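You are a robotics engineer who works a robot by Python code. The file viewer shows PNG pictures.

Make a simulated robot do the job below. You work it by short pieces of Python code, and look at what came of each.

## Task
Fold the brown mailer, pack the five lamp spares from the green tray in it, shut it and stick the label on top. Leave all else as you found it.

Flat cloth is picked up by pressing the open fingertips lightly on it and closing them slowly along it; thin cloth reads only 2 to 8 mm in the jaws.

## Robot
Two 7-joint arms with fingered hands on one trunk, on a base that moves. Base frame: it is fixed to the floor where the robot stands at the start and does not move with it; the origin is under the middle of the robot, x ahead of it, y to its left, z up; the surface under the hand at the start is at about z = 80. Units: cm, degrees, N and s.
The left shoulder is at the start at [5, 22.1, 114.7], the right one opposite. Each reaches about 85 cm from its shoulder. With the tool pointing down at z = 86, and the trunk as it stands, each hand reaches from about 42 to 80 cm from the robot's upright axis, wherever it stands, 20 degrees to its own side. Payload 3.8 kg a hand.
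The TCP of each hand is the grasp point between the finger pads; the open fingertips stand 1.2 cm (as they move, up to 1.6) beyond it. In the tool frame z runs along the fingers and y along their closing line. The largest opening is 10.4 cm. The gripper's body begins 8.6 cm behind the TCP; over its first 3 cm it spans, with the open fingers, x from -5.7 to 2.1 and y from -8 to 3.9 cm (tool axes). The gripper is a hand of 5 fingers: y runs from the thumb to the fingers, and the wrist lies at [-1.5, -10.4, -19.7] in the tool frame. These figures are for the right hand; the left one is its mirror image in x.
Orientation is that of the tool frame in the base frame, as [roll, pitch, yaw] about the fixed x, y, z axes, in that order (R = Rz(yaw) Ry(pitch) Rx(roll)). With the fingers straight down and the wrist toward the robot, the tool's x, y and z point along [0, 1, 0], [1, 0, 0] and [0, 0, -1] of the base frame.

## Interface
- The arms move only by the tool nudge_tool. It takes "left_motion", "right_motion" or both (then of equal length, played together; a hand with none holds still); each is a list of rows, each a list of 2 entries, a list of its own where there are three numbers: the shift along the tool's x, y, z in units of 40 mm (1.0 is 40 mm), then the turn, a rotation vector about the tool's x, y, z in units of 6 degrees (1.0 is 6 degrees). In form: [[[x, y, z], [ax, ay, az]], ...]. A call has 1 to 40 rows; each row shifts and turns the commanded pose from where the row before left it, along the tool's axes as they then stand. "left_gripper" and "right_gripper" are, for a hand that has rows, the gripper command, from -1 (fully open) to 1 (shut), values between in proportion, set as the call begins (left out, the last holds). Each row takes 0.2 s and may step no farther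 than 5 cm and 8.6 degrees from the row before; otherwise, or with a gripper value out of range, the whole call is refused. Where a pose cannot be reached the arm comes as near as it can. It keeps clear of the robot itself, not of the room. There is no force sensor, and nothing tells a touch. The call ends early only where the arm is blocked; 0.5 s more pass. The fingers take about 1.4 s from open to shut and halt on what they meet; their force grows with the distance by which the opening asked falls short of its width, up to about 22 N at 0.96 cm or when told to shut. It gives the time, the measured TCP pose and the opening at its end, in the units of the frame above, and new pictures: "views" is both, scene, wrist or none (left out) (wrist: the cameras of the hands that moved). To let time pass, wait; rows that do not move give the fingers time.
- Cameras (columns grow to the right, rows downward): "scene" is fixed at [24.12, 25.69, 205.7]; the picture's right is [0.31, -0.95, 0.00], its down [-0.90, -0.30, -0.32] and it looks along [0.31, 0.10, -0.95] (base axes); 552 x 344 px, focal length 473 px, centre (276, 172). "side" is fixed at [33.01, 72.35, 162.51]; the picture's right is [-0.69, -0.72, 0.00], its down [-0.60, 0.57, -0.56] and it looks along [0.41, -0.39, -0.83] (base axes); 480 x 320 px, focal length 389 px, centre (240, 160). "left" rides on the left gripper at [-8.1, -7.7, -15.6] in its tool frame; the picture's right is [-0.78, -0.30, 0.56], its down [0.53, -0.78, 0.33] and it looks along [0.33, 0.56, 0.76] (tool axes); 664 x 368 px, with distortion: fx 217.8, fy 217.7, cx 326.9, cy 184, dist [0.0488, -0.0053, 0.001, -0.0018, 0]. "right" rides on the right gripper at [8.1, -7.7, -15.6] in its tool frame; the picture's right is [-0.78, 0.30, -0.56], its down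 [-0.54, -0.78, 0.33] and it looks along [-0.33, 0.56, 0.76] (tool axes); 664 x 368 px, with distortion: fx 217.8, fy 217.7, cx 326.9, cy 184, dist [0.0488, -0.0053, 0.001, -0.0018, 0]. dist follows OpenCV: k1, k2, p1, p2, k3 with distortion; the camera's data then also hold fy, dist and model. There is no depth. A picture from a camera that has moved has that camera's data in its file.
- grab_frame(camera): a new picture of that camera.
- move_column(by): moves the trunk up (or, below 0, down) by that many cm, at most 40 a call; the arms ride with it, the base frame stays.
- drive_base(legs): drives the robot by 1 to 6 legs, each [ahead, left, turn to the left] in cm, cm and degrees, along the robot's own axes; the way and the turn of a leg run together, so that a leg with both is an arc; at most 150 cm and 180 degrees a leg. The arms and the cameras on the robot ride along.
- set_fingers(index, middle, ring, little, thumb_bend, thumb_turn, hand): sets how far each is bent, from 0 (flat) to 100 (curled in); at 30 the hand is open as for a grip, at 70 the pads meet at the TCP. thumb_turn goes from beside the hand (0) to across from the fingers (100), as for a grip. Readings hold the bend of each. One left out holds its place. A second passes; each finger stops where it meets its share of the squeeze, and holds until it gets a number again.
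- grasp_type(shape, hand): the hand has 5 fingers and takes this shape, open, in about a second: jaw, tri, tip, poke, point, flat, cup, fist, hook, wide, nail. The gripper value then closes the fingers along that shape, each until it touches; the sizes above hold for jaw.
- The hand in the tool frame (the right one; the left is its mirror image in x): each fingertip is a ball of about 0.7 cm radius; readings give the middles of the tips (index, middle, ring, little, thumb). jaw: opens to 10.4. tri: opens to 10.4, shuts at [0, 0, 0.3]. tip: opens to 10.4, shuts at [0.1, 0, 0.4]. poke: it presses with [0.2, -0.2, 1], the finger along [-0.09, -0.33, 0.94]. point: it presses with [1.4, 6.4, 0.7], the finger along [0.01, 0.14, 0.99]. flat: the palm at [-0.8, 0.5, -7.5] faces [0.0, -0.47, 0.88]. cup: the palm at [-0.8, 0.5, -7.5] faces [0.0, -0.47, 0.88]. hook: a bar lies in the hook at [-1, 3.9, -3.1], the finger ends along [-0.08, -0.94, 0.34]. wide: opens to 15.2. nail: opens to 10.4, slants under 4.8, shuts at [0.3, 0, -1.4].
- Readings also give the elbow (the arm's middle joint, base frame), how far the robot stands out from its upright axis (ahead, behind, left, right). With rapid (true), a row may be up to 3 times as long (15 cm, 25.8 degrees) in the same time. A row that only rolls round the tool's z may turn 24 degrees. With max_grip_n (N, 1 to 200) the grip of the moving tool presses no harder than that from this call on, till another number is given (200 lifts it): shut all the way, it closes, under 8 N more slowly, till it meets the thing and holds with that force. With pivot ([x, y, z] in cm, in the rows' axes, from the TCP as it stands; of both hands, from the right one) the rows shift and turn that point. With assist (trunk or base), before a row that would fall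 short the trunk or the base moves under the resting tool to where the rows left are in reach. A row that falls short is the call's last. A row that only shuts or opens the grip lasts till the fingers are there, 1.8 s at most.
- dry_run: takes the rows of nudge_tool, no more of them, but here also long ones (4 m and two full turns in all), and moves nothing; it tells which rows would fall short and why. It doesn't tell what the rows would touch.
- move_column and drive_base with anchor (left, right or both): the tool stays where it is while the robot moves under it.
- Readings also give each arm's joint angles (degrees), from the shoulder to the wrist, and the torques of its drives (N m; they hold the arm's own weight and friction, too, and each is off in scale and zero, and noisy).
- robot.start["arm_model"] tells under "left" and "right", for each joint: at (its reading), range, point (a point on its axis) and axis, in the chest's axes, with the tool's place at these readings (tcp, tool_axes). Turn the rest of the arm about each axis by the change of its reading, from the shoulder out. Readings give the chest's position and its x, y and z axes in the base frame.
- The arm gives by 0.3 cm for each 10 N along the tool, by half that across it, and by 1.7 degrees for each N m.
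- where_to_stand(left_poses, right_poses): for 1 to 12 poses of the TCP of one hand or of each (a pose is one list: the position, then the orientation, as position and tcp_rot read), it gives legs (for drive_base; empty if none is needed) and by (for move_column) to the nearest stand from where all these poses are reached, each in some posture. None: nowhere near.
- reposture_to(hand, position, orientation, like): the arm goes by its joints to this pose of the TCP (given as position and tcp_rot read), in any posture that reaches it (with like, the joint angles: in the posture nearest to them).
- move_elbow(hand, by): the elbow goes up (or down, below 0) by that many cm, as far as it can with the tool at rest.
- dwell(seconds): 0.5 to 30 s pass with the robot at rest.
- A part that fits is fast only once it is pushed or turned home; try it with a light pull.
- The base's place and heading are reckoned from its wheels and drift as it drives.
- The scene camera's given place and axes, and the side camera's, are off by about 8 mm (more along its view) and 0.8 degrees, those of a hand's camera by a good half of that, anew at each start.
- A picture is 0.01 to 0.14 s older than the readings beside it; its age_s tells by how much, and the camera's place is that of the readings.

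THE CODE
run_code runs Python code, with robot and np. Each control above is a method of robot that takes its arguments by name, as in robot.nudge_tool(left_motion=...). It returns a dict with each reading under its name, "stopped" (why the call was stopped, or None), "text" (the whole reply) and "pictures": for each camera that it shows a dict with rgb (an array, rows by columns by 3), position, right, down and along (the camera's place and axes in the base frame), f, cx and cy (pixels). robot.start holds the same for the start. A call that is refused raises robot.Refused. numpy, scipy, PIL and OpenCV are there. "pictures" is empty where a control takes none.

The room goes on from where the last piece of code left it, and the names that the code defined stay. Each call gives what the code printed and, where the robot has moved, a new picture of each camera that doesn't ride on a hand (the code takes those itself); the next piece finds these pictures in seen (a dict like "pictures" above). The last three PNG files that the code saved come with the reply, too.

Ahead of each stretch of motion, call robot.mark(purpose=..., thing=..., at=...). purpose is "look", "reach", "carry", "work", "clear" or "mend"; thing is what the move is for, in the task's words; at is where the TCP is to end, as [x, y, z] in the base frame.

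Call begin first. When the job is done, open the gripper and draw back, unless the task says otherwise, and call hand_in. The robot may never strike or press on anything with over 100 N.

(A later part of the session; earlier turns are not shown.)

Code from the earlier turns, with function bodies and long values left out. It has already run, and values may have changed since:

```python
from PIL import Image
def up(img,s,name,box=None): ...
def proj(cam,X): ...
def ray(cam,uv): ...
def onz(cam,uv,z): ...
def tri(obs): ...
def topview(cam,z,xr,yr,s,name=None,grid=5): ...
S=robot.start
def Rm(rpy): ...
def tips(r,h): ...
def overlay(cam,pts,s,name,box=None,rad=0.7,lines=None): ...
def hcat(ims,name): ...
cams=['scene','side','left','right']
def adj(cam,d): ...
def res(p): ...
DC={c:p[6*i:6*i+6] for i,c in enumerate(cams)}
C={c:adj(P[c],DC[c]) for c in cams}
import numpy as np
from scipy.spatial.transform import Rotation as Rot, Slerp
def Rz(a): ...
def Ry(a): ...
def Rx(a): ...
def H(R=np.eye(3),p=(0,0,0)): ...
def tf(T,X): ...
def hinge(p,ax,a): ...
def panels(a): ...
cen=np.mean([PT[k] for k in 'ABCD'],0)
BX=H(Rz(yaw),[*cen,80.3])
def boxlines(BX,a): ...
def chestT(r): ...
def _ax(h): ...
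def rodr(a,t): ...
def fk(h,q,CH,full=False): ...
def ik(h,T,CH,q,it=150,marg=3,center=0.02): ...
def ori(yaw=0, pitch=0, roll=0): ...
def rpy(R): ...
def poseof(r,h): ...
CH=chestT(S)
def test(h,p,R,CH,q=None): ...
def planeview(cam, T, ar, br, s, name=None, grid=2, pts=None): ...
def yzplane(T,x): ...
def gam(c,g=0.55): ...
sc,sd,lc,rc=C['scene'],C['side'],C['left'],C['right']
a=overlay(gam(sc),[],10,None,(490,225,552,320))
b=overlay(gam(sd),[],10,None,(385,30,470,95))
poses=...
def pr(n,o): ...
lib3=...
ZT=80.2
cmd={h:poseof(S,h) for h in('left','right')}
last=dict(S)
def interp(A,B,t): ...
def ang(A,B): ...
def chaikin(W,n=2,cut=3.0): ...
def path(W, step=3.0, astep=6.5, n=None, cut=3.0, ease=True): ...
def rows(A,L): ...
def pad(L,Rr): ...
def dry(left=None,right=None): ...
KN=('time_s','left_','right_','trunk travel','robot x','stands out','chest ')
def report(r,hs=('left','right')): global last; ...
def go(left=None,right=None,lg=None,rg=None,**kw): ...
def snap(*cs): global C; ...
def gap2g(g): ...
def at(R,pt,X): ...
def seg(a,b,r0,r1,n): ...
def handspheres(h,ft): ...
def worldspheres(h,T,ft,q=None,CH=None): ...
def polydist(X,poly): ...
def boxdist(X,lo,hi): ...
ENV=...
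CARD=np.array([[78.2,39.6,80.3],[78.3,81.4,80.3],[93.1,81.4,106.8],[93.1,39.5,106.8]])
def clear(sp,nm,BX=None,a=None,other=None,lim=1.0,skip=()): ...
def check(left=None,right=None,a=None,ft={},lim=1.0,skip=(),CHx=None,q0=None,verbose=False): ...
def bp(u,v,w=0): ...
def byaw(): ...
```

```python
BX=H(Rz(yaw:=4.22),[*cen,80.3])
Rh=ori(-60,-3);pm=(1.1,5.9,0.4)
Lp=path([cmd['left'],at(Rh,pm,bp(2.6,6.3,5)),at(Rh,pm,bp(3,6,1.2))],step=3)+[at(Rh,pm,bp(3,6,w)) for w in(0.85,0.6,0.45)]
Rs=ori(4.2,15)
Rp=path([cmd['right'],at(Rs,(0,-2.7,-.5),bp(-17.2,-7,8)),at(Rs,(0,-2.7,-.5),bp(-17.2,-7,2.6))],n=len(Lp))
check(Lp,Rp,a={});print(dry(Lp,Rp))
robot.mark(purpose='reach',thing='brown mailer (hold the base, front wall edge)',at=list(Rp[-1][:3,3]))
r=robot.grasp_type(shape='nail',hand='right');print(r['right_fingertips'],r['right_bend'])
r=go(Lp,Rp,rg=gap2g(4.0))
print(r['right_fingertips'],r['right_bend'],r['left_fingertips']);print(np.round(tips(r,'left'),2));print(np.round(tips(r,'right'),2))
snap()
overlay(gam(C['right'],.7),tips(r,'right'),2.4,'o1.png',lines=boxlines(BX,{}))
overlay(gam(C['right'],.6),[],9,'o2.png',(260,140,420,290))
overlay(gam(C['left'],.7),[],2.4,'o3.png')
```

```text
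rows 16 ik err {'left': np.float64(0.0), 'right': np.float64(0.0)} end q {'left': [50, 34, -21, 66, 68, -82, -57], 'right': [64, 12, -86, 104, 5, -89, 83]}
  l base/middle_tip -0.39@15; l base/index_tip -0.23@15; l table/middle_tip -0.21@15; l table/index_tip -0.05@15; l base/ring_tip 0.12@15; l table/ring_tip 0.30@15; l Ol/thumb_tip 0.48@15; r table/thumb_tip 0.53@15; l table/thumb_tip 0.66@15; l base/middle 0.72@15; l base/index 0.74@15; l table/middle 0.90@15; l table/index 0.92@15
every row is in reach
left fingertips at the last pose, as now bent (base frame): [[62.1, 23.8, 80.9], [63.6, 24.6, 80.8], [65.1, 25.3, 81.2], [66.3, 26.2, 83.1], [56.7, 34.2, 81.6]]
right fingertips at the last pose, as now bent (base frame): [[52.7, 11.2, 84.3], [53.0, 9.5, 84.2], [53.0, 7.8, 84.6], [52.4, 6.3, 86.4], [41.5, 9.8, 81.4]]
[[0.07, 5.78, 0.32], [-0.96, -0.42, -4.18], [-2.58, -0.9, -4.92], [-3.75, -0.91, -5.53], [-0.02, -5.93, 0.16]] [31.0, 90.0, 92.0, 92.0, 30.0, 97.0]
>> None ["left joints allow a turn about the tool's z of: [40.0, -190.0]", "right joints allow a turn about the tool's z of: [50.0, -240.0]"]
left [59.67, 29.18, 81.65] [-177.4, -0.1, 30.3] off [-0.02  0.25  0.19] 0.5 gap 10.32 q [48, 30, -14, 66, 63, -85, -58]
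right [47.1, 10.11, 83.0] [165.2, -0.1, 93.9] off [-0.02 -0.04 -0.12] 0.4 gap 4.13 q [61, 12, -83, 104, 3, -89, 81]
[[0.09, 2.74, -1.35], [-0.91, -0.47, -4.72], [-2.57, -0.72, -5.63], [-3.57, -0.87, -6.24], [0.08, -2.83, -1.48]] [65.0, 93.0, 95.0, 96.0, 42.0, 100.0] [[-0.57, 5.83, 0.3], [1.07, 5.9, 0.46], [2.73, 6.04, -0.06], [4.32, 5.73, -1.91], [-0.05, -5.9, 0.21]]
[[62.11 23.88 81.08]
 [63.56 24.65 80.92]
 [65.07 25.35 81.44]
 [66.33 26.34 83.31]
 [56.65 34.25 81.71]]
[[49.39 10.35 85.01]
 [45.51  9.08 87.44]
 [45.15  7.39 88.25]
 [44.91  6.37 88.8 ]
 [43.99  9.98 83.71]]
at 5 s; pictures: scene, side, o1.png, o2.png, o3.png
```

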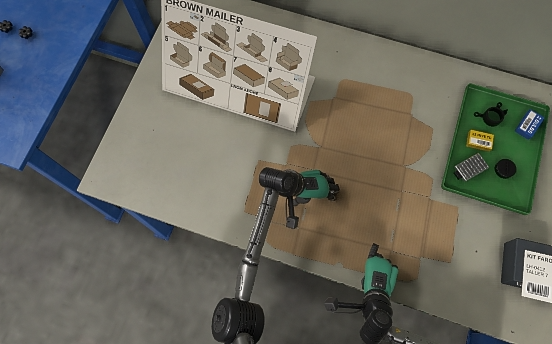

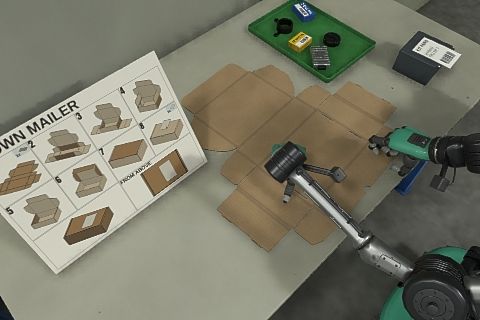

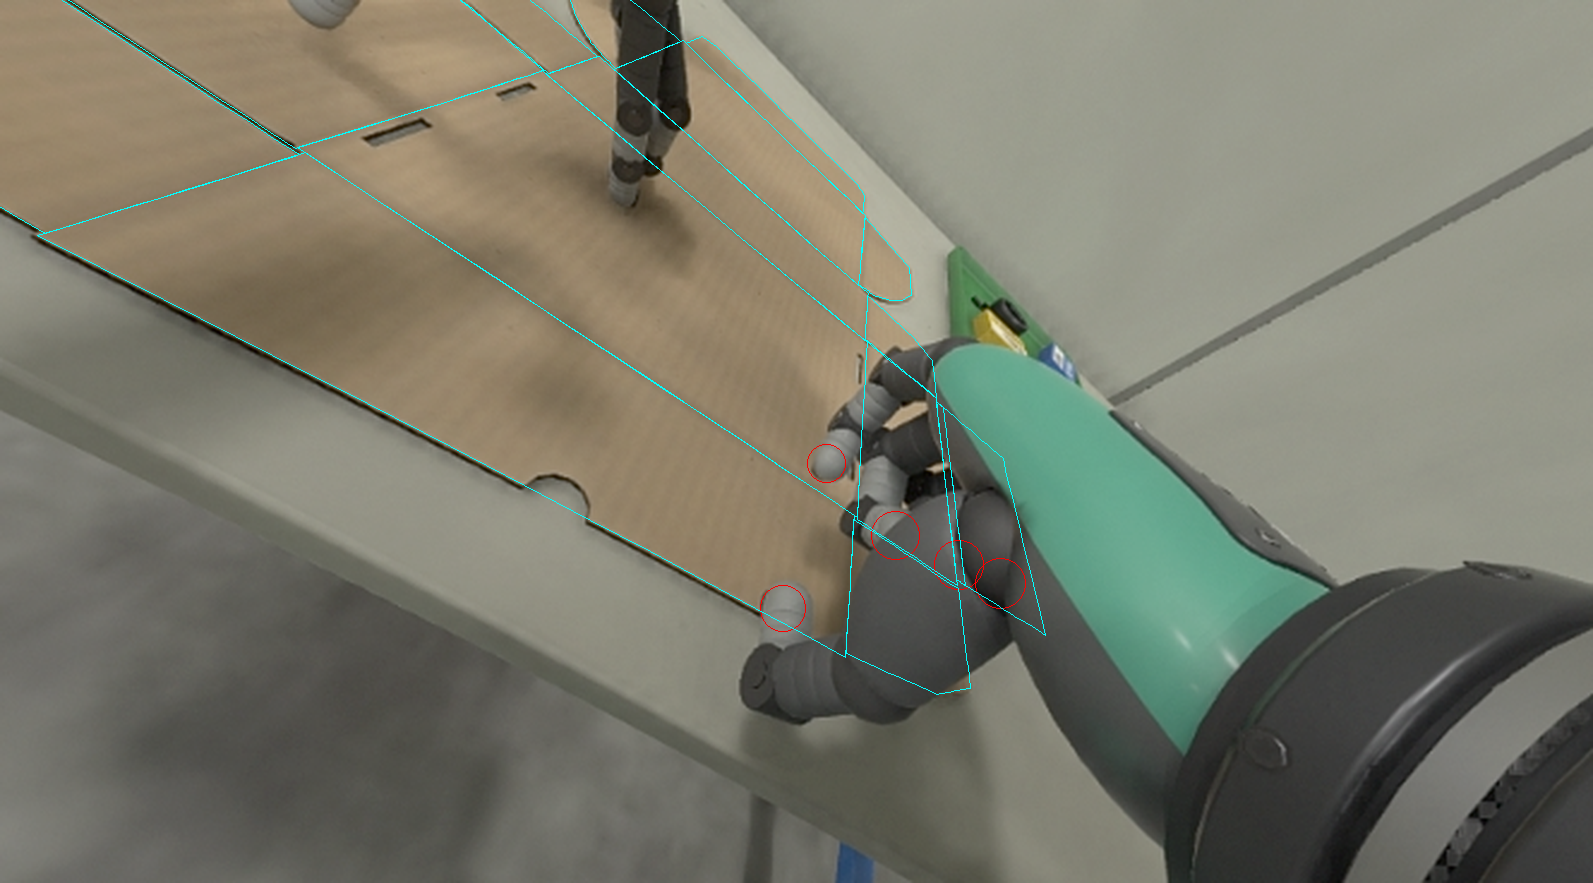

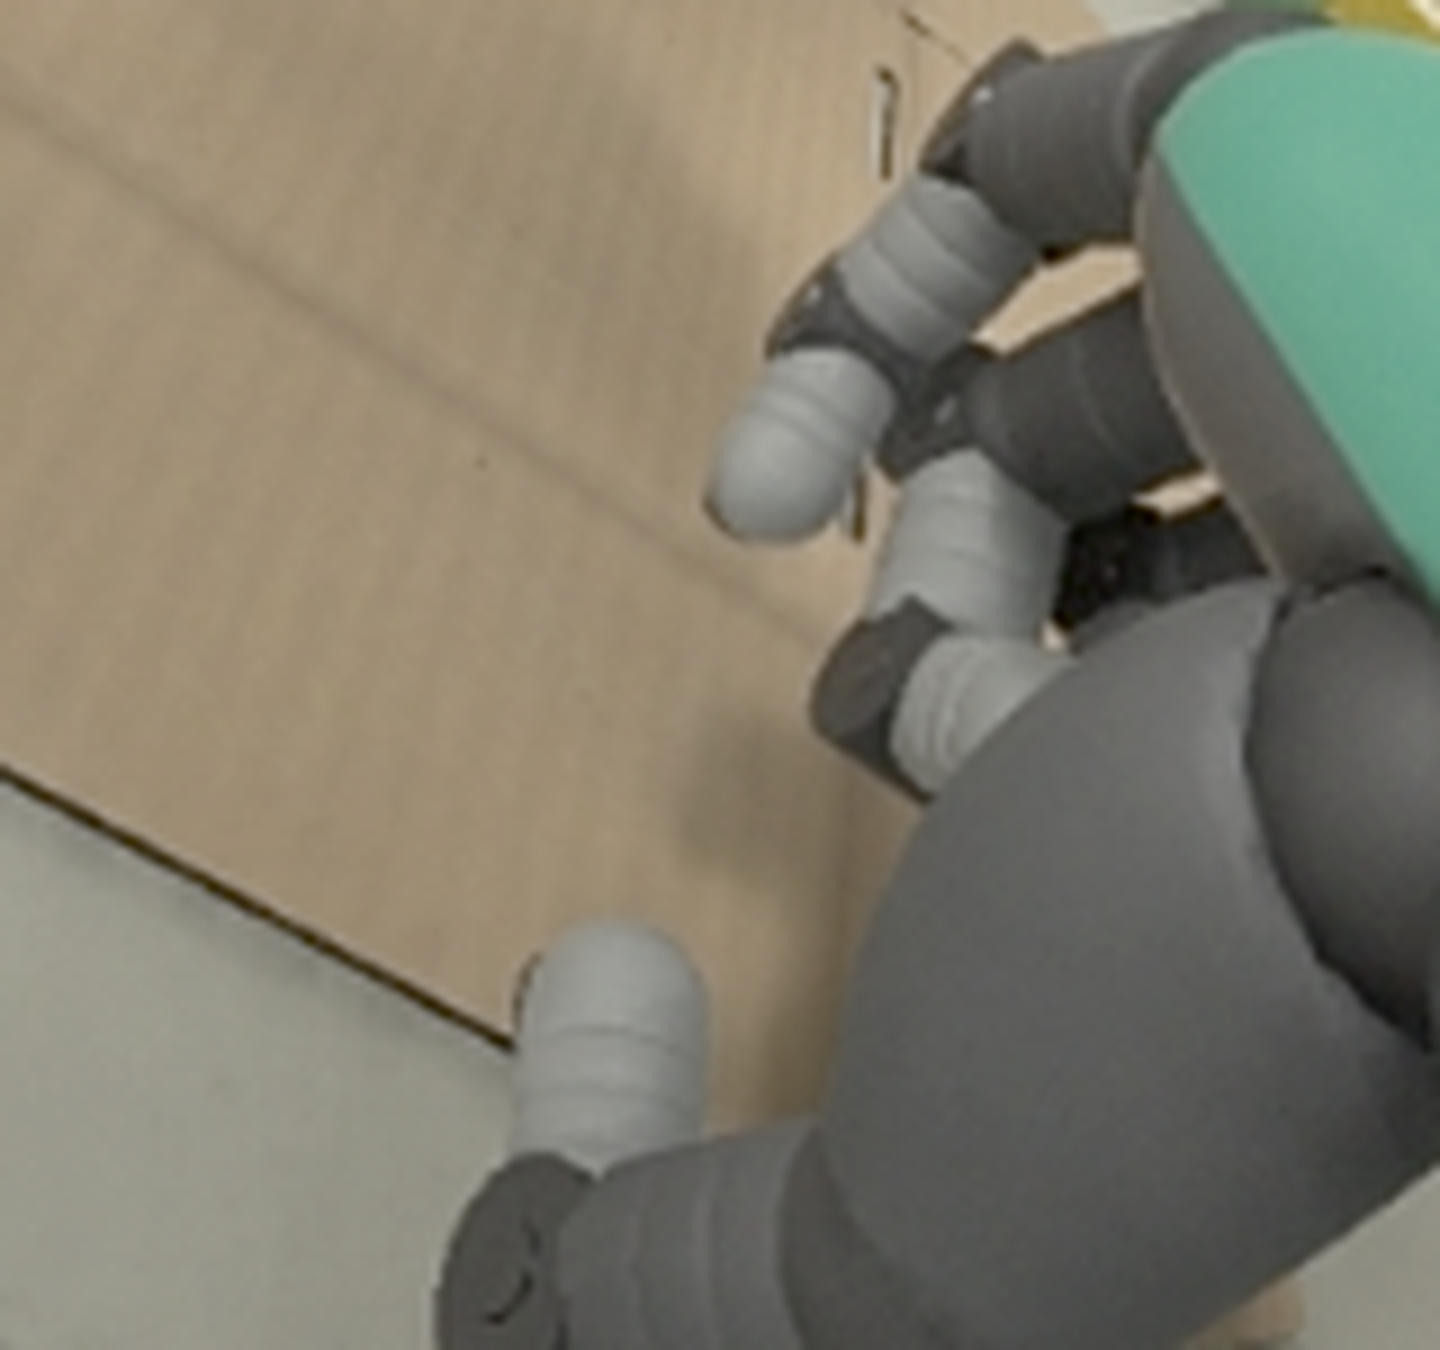

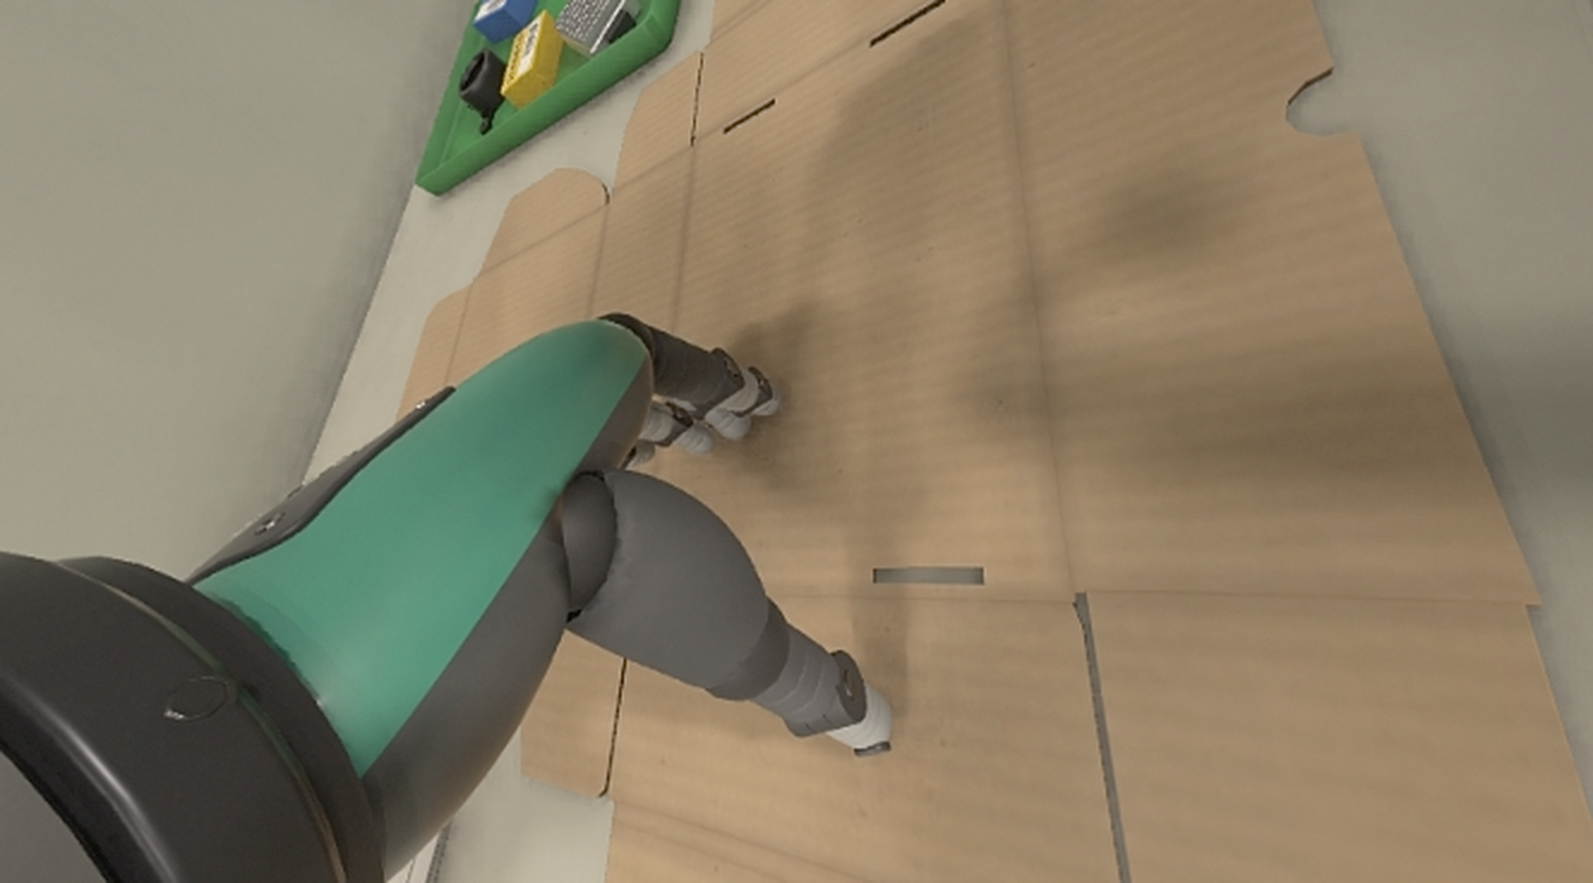

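```python
TRp=poseof(last,'right')
a=planeview(gam(C['right'],.6),yzplane(TRp,0.0),(-9,7),(-9,3),90,'o1.png',grid=1)
b=overlay(gam(C['right'],.6),[],24,None,(305,230,350,285));c=overlay(gam(C['right'],.6),[],24,None,(328,165,368,210));hcat([b,c],'o2.png')
def boxview(cam,w,ur,vr,s,name=None,grid=1):
    # picture right = -v, down = -u
    T=BX@H(np.array([[0,-1,0],[-1,0,0],[0,0,-1.]]),(0,0,w))
    return planeview(cam,T,(-vr[1],-vr[0]),(-ur[1],-ur[0]),s,name,grid)
a=boxview(C['right'],-0.05,(-20,-6),(-9,6),55);b=boxview(C['left'],-0.05,(-20,-6),(-9,6),55);hcat([a,b],'o3.png')
```

```text
at 5 s; pictures: o1.png, o3.png
```

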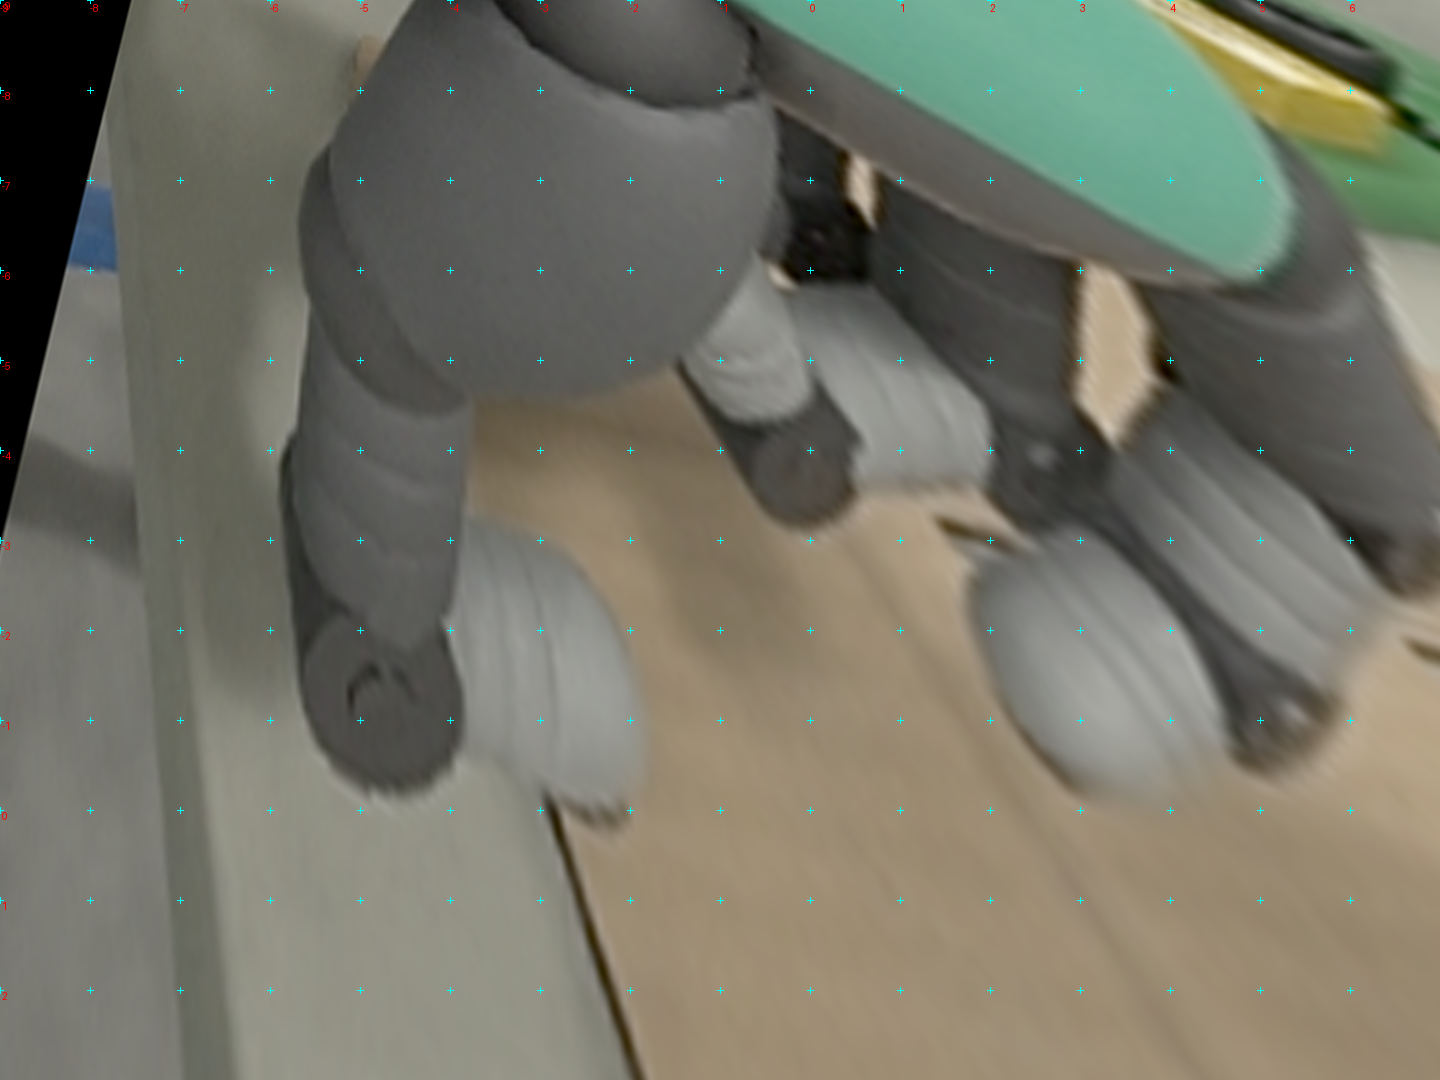

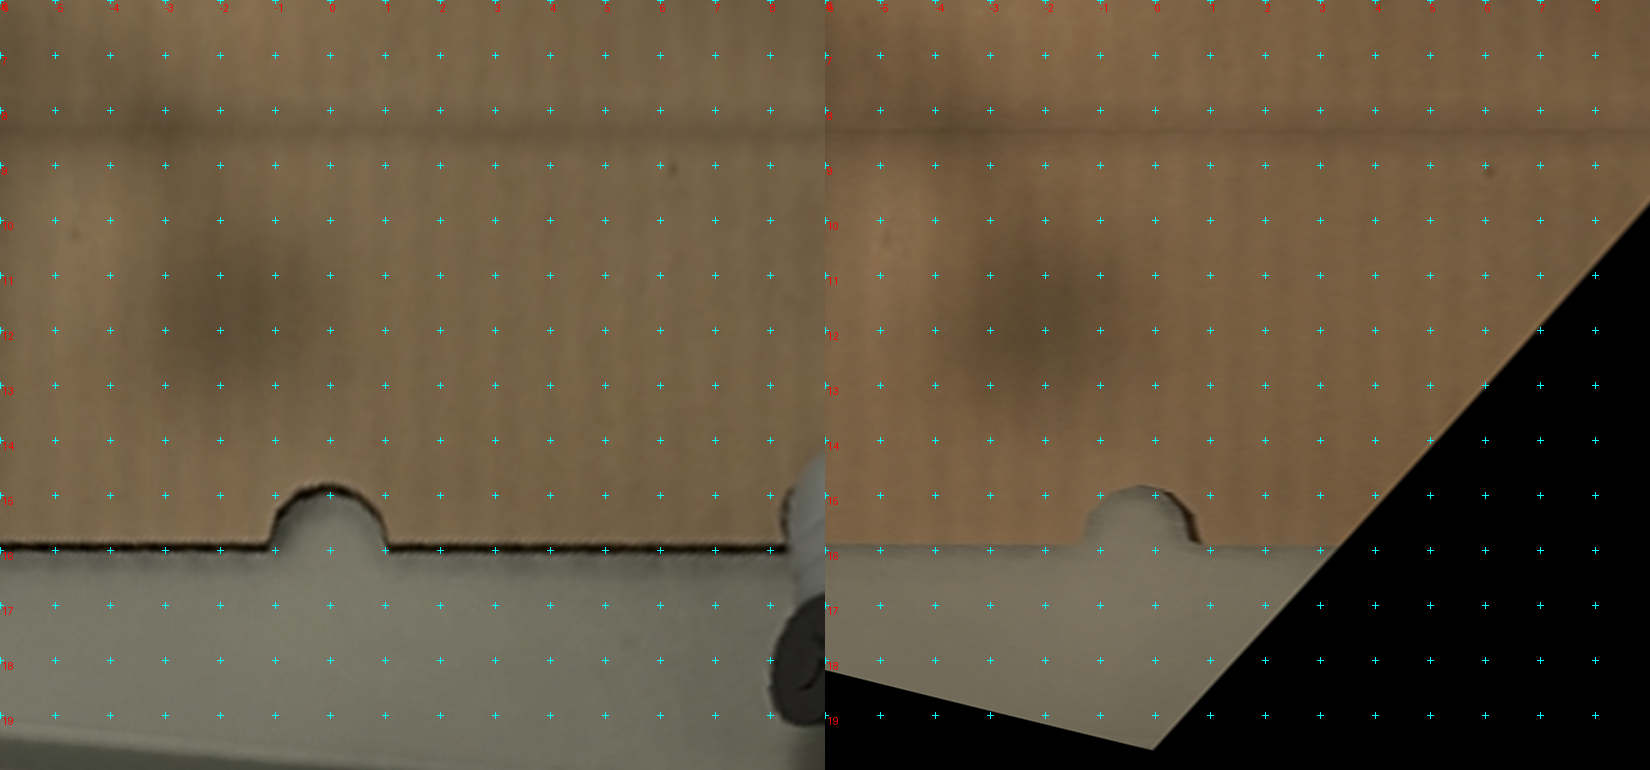

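```python
BX=H(Rz(4.22),[*cen,80.2])
TH=(0.08,-2.83,-1.48);Rs=ori(4.2,8)
robot.mark(purpose='reach',thing='front wall edge of the mailer',at=list(at(Rs,TH,bp(-15.95,-7,.55))[:3,3]))
Rp=[interp(cmd['right'],at(Rs,TH,bp(-17.1,-7,1.2)),t) for t in(.3,.7,1)]+[at(Rs,TH,bp(u,-7,w)) for u,w in((-17.05,.8),(-16.95,.55),(-16.7,.52),(-16.4,.52),(-16.15,.52),(-15.95,.52))]
r=go(right=Rp)
def tb(r,h): return np.round(tf(np.linalg.inv(BX),tips(r,h)),2)
print(r['right_fingertips'],tb(r,'right'))
snap()
def views(a=None,s=2.0,cs=('right','left'),name='o1.png',g=.7):
    ims=[overlay(gam(C[c],g),[],s,None,lines=boxlines(BX,a) if a is not None else None) for c in cs]
    W=max(i.width for i in ims);o=Image.new('RGB',(W,sum(i.height for i in ims)));y=0
    for i in ims:o.paste(i,(0,y));y+=i.height
    o.save(name)
a=boxview(C['right'],0.05,(-20,-6),(-10,5),55);b=boxview(C['left'],0.05,(-20,-6),(-10,5),55);hcat([a,b],'o3.png')
overlay(gam(C['right'],.6),[],14,'o2.png',(270,205,360,285))
```

```text
>> None ["right joints allow a turn about the tool's z of: [60.0, -170.0]"]
left [59.79, 29.03, 81.69] [-177.5, -0.1, 30.2] off [0.1  0.1  0.23] 0.5 gap 10.39 q [48, 30, -14, 66, 63, -85, -58]
right [48.48, 10.18, 79.72] [172.2, -0.1, 93.9] off [-0.16 -0.    0.07] 0.4 gap 4.12 q [61, 10, -82, 96, 10, -84, 78]
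[[0.09, 2.74, -1.35], [-0.91, -0.47, -4.72], [-2.57, -0.72, -5.63], [-3.57, -0.87, -6.24], [0.11, -2.79, -1.56]] [[-10.57  -7.     1.23]
 [-14.21  -7.98   4.13]
 [-14.59  -9.64   5.  ]
 [-14.83 -10.64   5.58]
 [-16.08  -6.95   0.69]]
at 7 s; pictures: scene, side, o3.png, o2.png
```

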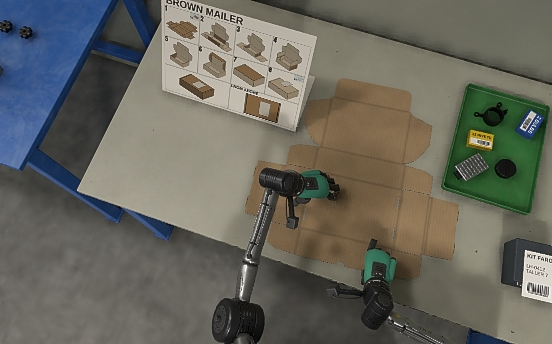

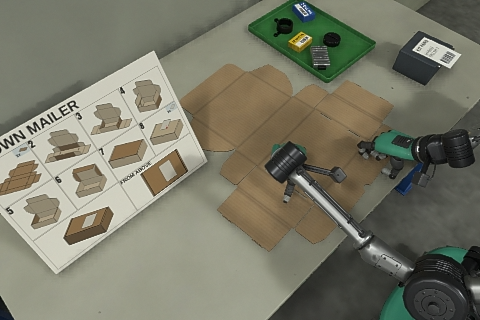

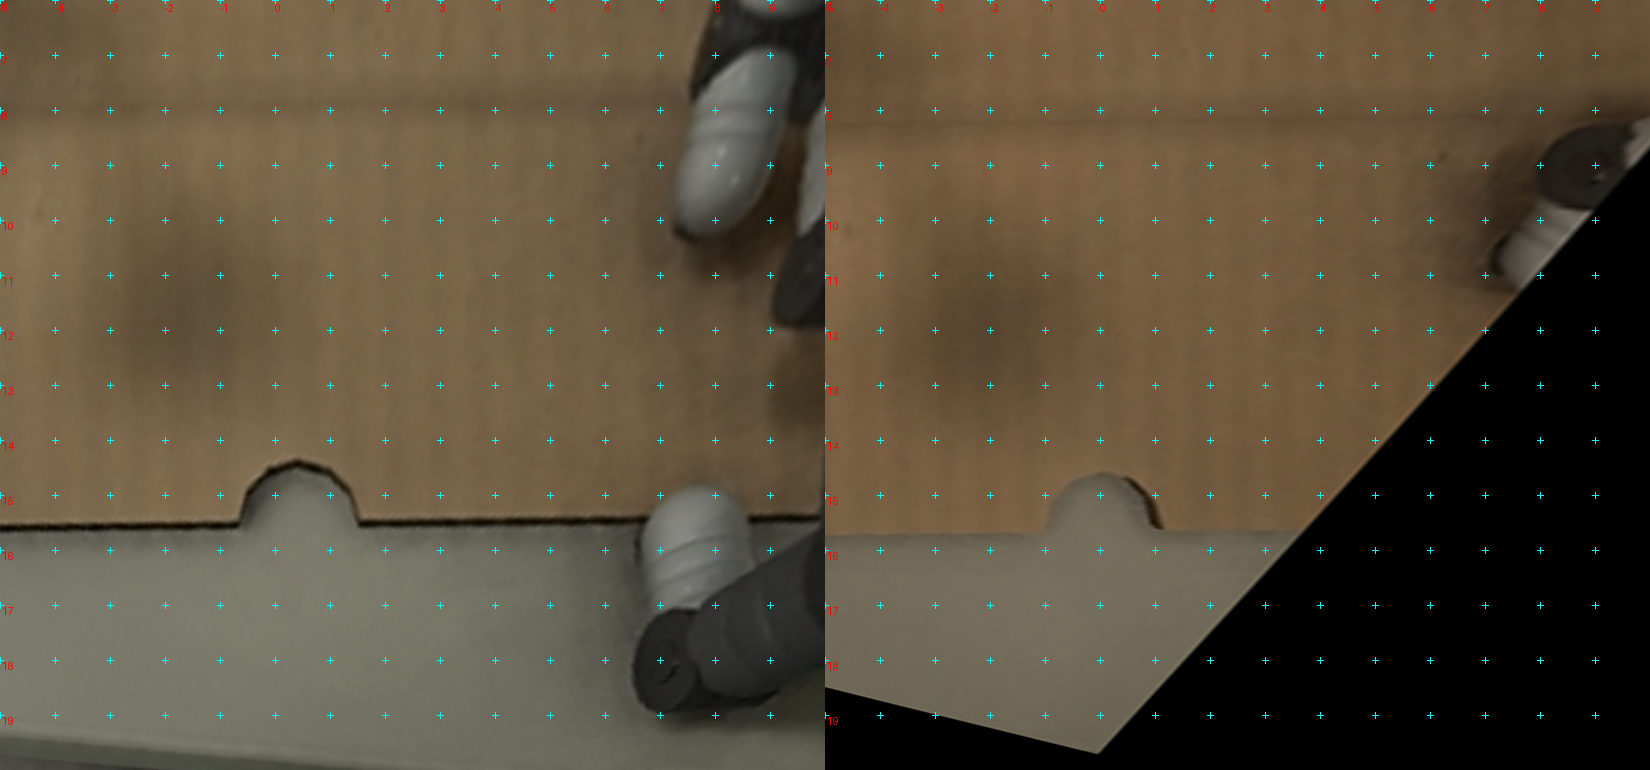

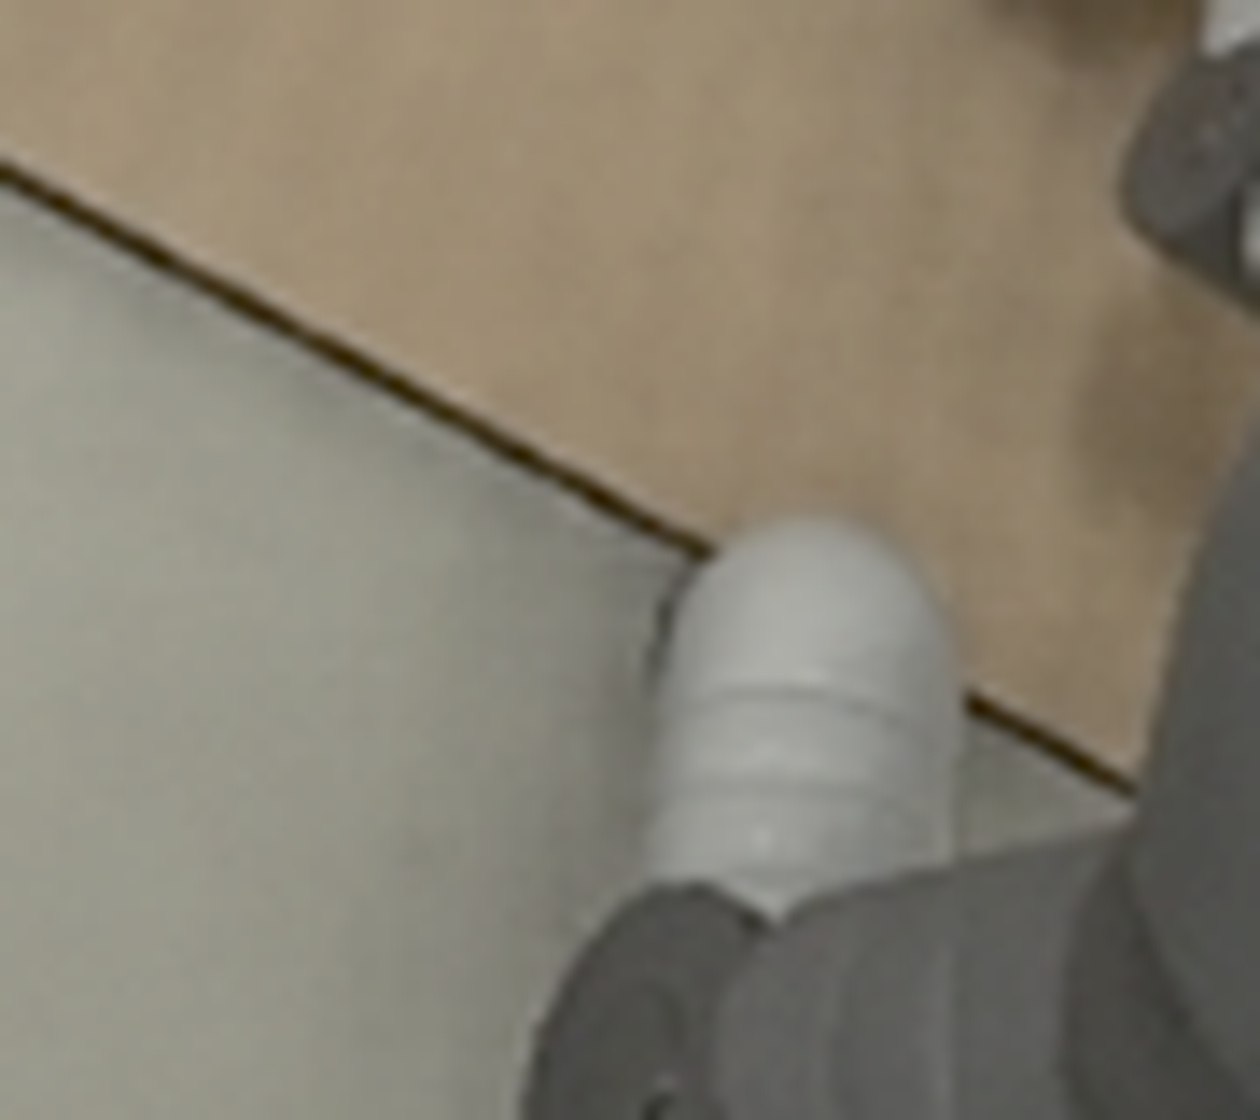

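```python
Rh=ori(-60,1.3);mid=tf(cmd['left'],pm)
Lt=at(Rh,pm,mid+np.array([0.05,0.05,-0.12]))
robot.mark(purpose='work',thing='brown mailer (hold the base)',at=list(Lt[:3,3]))
r=go(left=[interp(cmd['left'],Lt,t) for t in(.5,.85,1)]);print(tb(r,'left'))
BX=BX@H(p=(0.12,0,0))@hinge((3,6,0),(0,0,1),1.0)
NT=(0.08,-2.43,-0.64)
def fw(al,r,v,n=0.): 
    a=np.radians(al);return bp(-8.42-r*np.cos(a)-n*np.sin(a),v,r*np.sin(a)-n*np.cos(a))
v0=tf(np.linalg.inv(BX),tf(cmd['right'],NT));print(v0);vF=v0[1]
Rp=[at(ori(5,8),NT,fw(0,7.2,vF,0.25)),at(ori(5,8),NT,fw(0,7.1,vF,0.2))]+[at(ori(5,8+al*.5),NT,fw(al,7.1,vF,0.05)) for al in(1,3,6,10,15)]
robot.mark(purpose='work',thing='front wall of the mailer',at=list(Rp[-1][:3,3]))
r=go(right=Rp);print(tb(r,'right')[4])
snap();views({'F':15})
```

```text
>> None ["left joints allow a turn about the tool's z of: [40.0, -190.0]"]
left [59.68, 29.08, 81.1] [178.6, -0.2, 30.2] off [-0.04  0.06  0.2 ] 0.3 gap 10.36 q [46, 30, -12, 66, 65, -83, -61]
right [48.53, 10.17, 79.71] [172.1, 0.0, 94.0] off [-0.11 -0.01  0.06] 0.2 gap 4.12 q [61, 10, -82, 96, 10, -84, 78]
[[ 1.5   5.46  0.74]
 [ 3.08  6.06  0.83]
 [ 4.56  6.72  1.12]
 [ 5.82  7.74  2.96]
 [-3.12 16.38  0.53]]
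[-15.78104549  -6.674335    -0.25615594]
>> None ["right joints allow a turn about the tool's z of: [60.0, -200.0]"]
left [59.72, 29.12, 81.13] [178.4, -0.4, 30.1] off [0.   0.1  0.23] 0.5 gap 9.76 q [46, 30, -12, 67, 65, -83, -61]
right [49.08, 10.27, 82.09] [164.8, 0.0, 95.0] off [-0.06  0.01  0.07] 0.3 gap 4.12 q [61, 11, -83, 100, 3, -85, 80]
[-15.94  -6.63   2.66]
at 10 s; pictures: scene, side, o1.png
```

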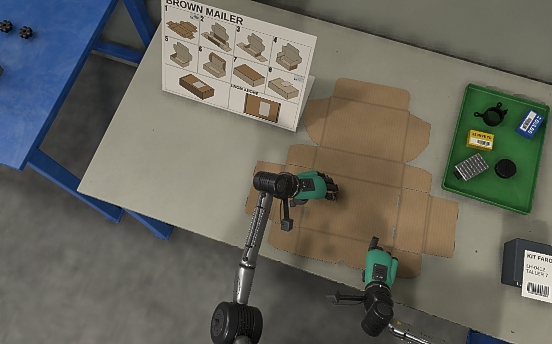

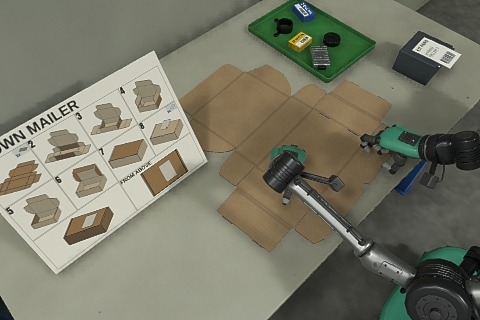

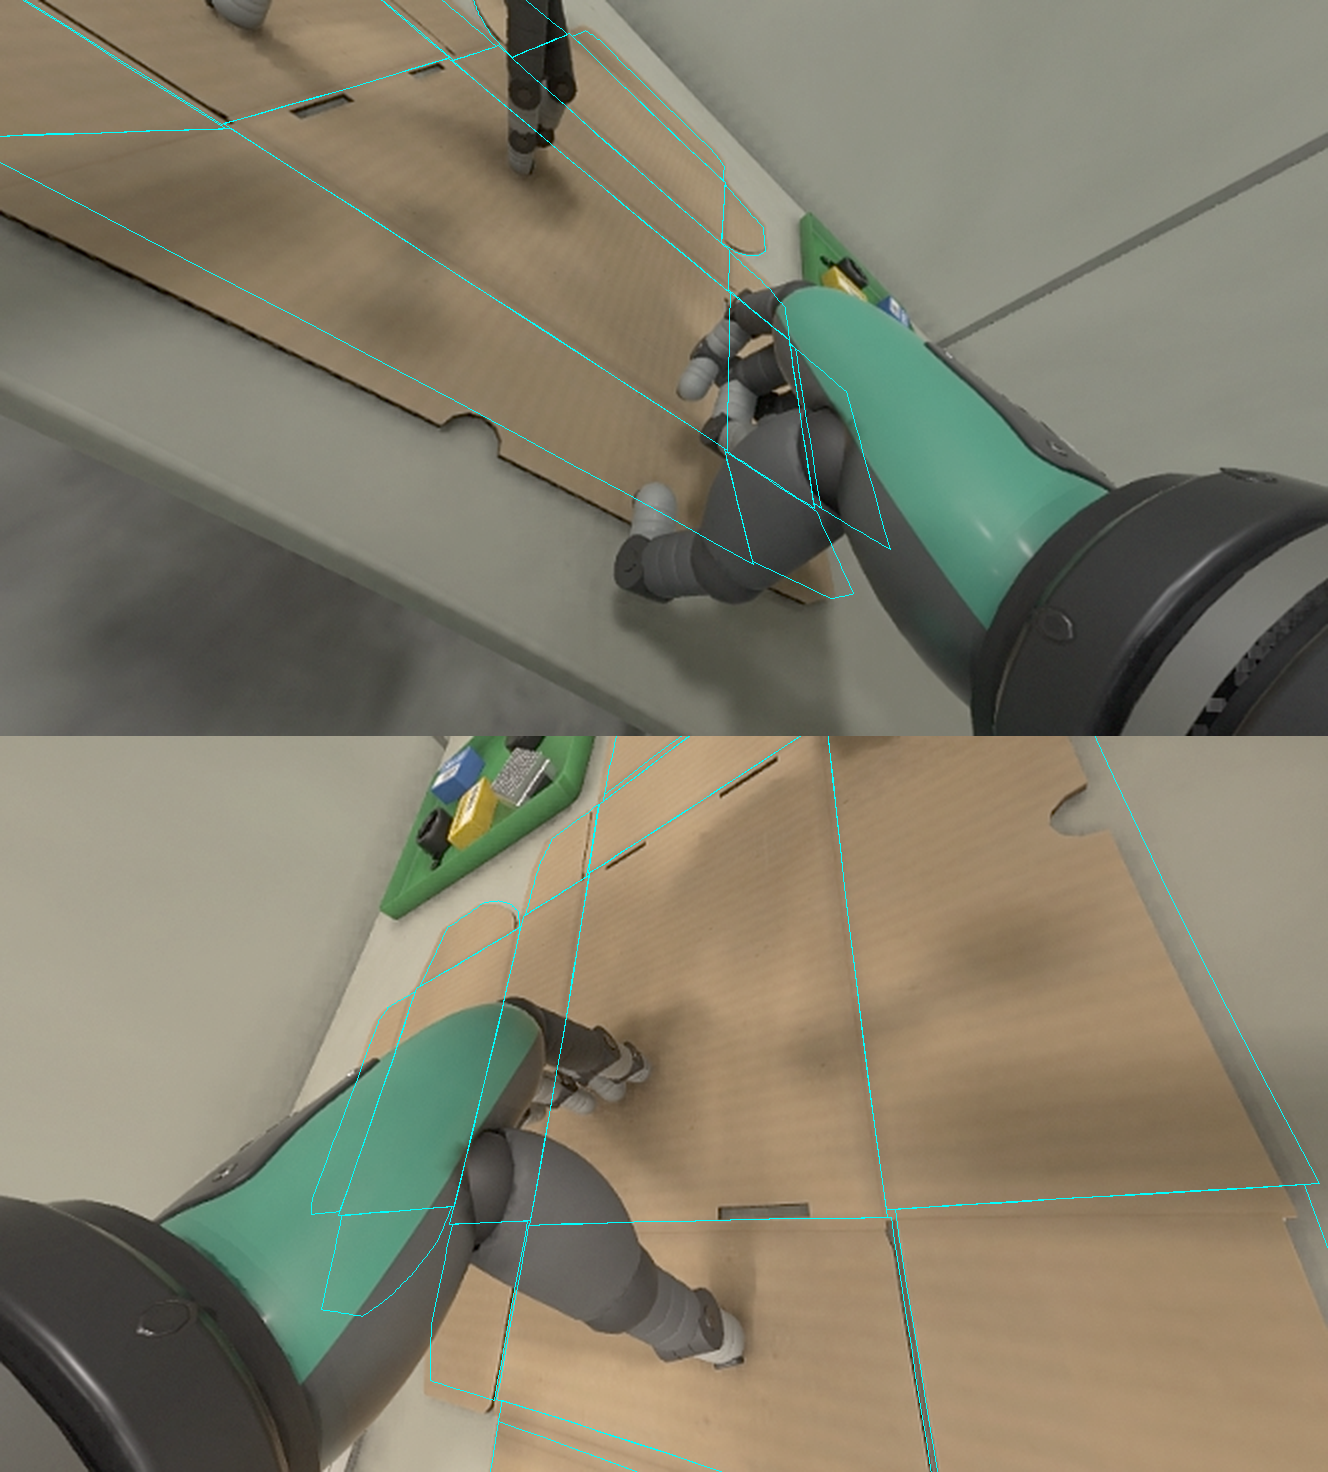

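```python
a=boxview(C['right'],0.05,(-18,10),(-14,14),29,grid=2);b=boxview(C['left'],0.05,(-18,10),(-14,14),29,grid=2);hcat([a,b],'o3.png')
print(last['left_fingertips'],last['left_bend'],tb(last,'left'))
print(last['left_joint torques'],last['right_joint torques'])
```

```text
[[-0.57, 5.83, 0.3], [1.16, 5.93, 0.37], [2.73, 6.04, -0.06], [4.32, 5.73, -1.91], [0.04, -6.05, 0.06]] [30.0, 30.0, 30.0, 30.0, 35.0, 97.0] [[ 1.41  5.52  0.79]
 [ 3.02  6.16  0.73]
 [ 4.48  6.73  1.18]
 [ 5.76  7.72  3.03]
 [-3.04 16.56  0.7 ]]
[8.62, 7.39, 3.1, 5.62, -0.04, -0.15, -0.13] [14.35, -0.86, 6.4, 4.35, -0.65, 0.25, 0.23]
at 10 s; pictures: o3.png
```

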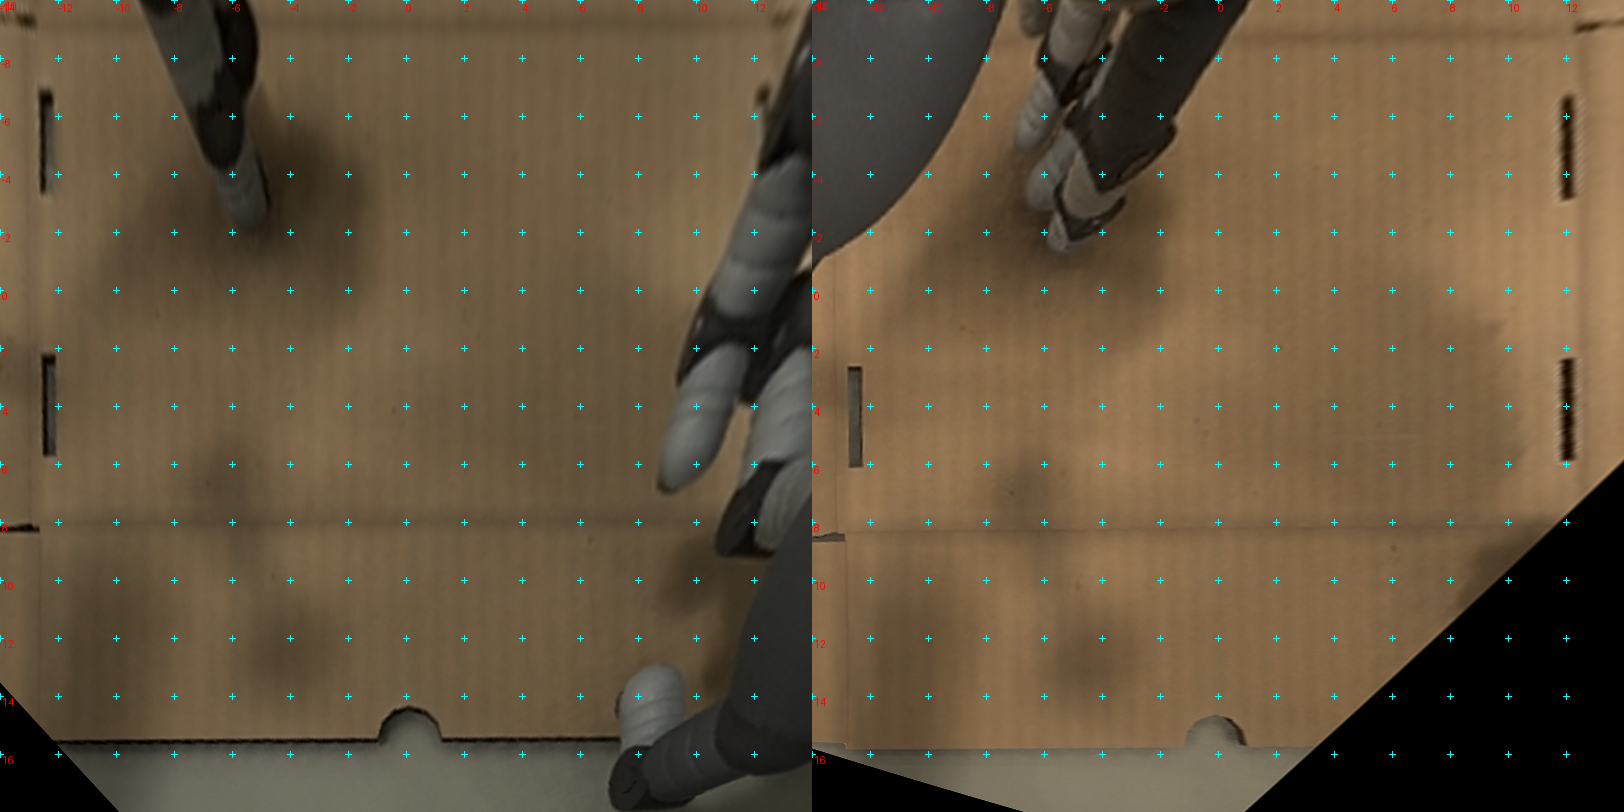

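```python
BX=BX@H(p=(0.15,0.1,0))@hinge((0,0,0),(0,0,1),0.5)
print(BX[:3,3],byaw())
# table edge from the right camera
print([np.round(onz(C['right'],uv,80.0),2) for uv in[(10/2,392/2),(300/2,545/2),(600/2,700/2)]])
B2=H(Rz(-0.4),(54.0,17.5,80.2));Dm=B2@np.linalg.inv(BX)
Lt=Dm@cmd['left']
Lp=path([cmd['left'],Lt],n=12)
Rq=ori(5,25)
Rp=path([cmd['right'],at(Rq,TH,(36.0,10.5,83.5)),at(Rq,TH,(35.2,10.5,80.6))],n=12,cut=1.5)
check(Lp,Rp);print(dry(Lp,Rp))
```

```text
[61.39465194 18.27395089 80.2       ] 5.719999999999999
[array([41.37, 25.05, 80.  ]), array([41.01, 18.52, 80.  ]), array([40.83,  8.66, 80.  ])]
rows 12 ik err {'left': np.float64(0.0), 'right': np.float64(0.0)} end q {'left': [34, 38, -12, 83, 74, -84, -59], 'right': [50, 12, -94, 112, -21, -97, 87]}
  l table/middle_tip -0.24@0; l table/thumb_tip -0.20@11; l table/index_tip -0.17@11; l table/ring_tip 0.19@0; l table/thumb 0.73@0; l table/index 0.79@11; l table/middle 0.86@0
every row is in reach
left fingertips at the last pose, as now bent (base frame): [[55.3, 23.0, 80.7], [56.9, 23.6, 80.7], [58.4, 24.2, 81.1], [59.7, 25.1, 82.9], [51.0, 34.0, 80.7]]
right fingertips at the last pose, as now bent (base frame): [[40.2, 11.0, 82.9], [36.1, 9.7, 84.5], [35.6, 8.0, 85.2], [35.3, 6.9, 85.7], [35.2, 10.7, 80.6]]
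at 10 s; pictures: scene, side
```

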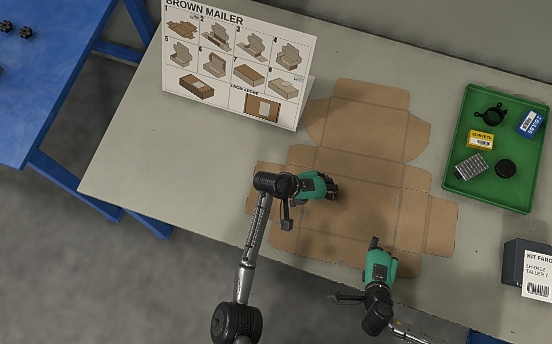

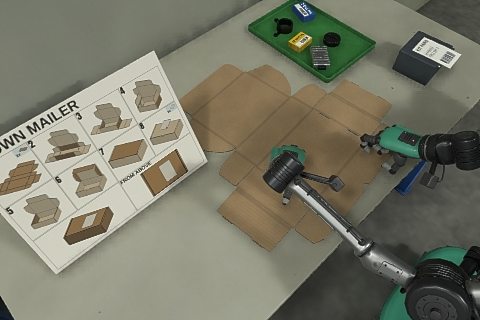

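```python
robot.mark(purpose='mend',thing='brown mailer (slide its front wall over the table edge)',at=list(Lt[:3,3]))
r=go(Lp,Rp);BX=B2.copy();print(tb(r,'left'),tb(r,'right')[[0,4]])
snap()
a=boxview(C['right'],0.05,(-18,10),(-14,14),29,grid=2);b=boxview(C['left'],0.05,(-18,10),(-14,14),29,grid=2);hcat([a,b],'o3.png');views({})
```

```text
>> None ["left joints allow a turn about the tool's z of: [120.0, -170.0]", "right joints allow a turn about the tool's z of: [50.0, -120.0]"]
left [53.66, 28.49, 81.33] [178.8, -0.3, 24.1] off [0.18 0.13 0.43] 0.4 gap 9.49 q [34, 35, -8, 83, 70, -87, -60]
right [38.3, 10.76, 80.53] [155.3, -0.2, 95.1] off [-0.09  0.06  0.08] 0.4 gap 4.12 q [55, 11, -97, 112, -17, -98, 91]
[[ 1.49  5.44  0.95]
 [ 3.1   6.07  0.89]
 [ 4.57  6.63  1.33]
 [ 5.86  7.6   3.18]
 [-2.73 16.07  0.75]] [[-13.74  -6.58   2.7 ]
 [-18.83  -7.05   0.58]]
at 13 s; pictures: scene, side, o3.png, o1.png
```

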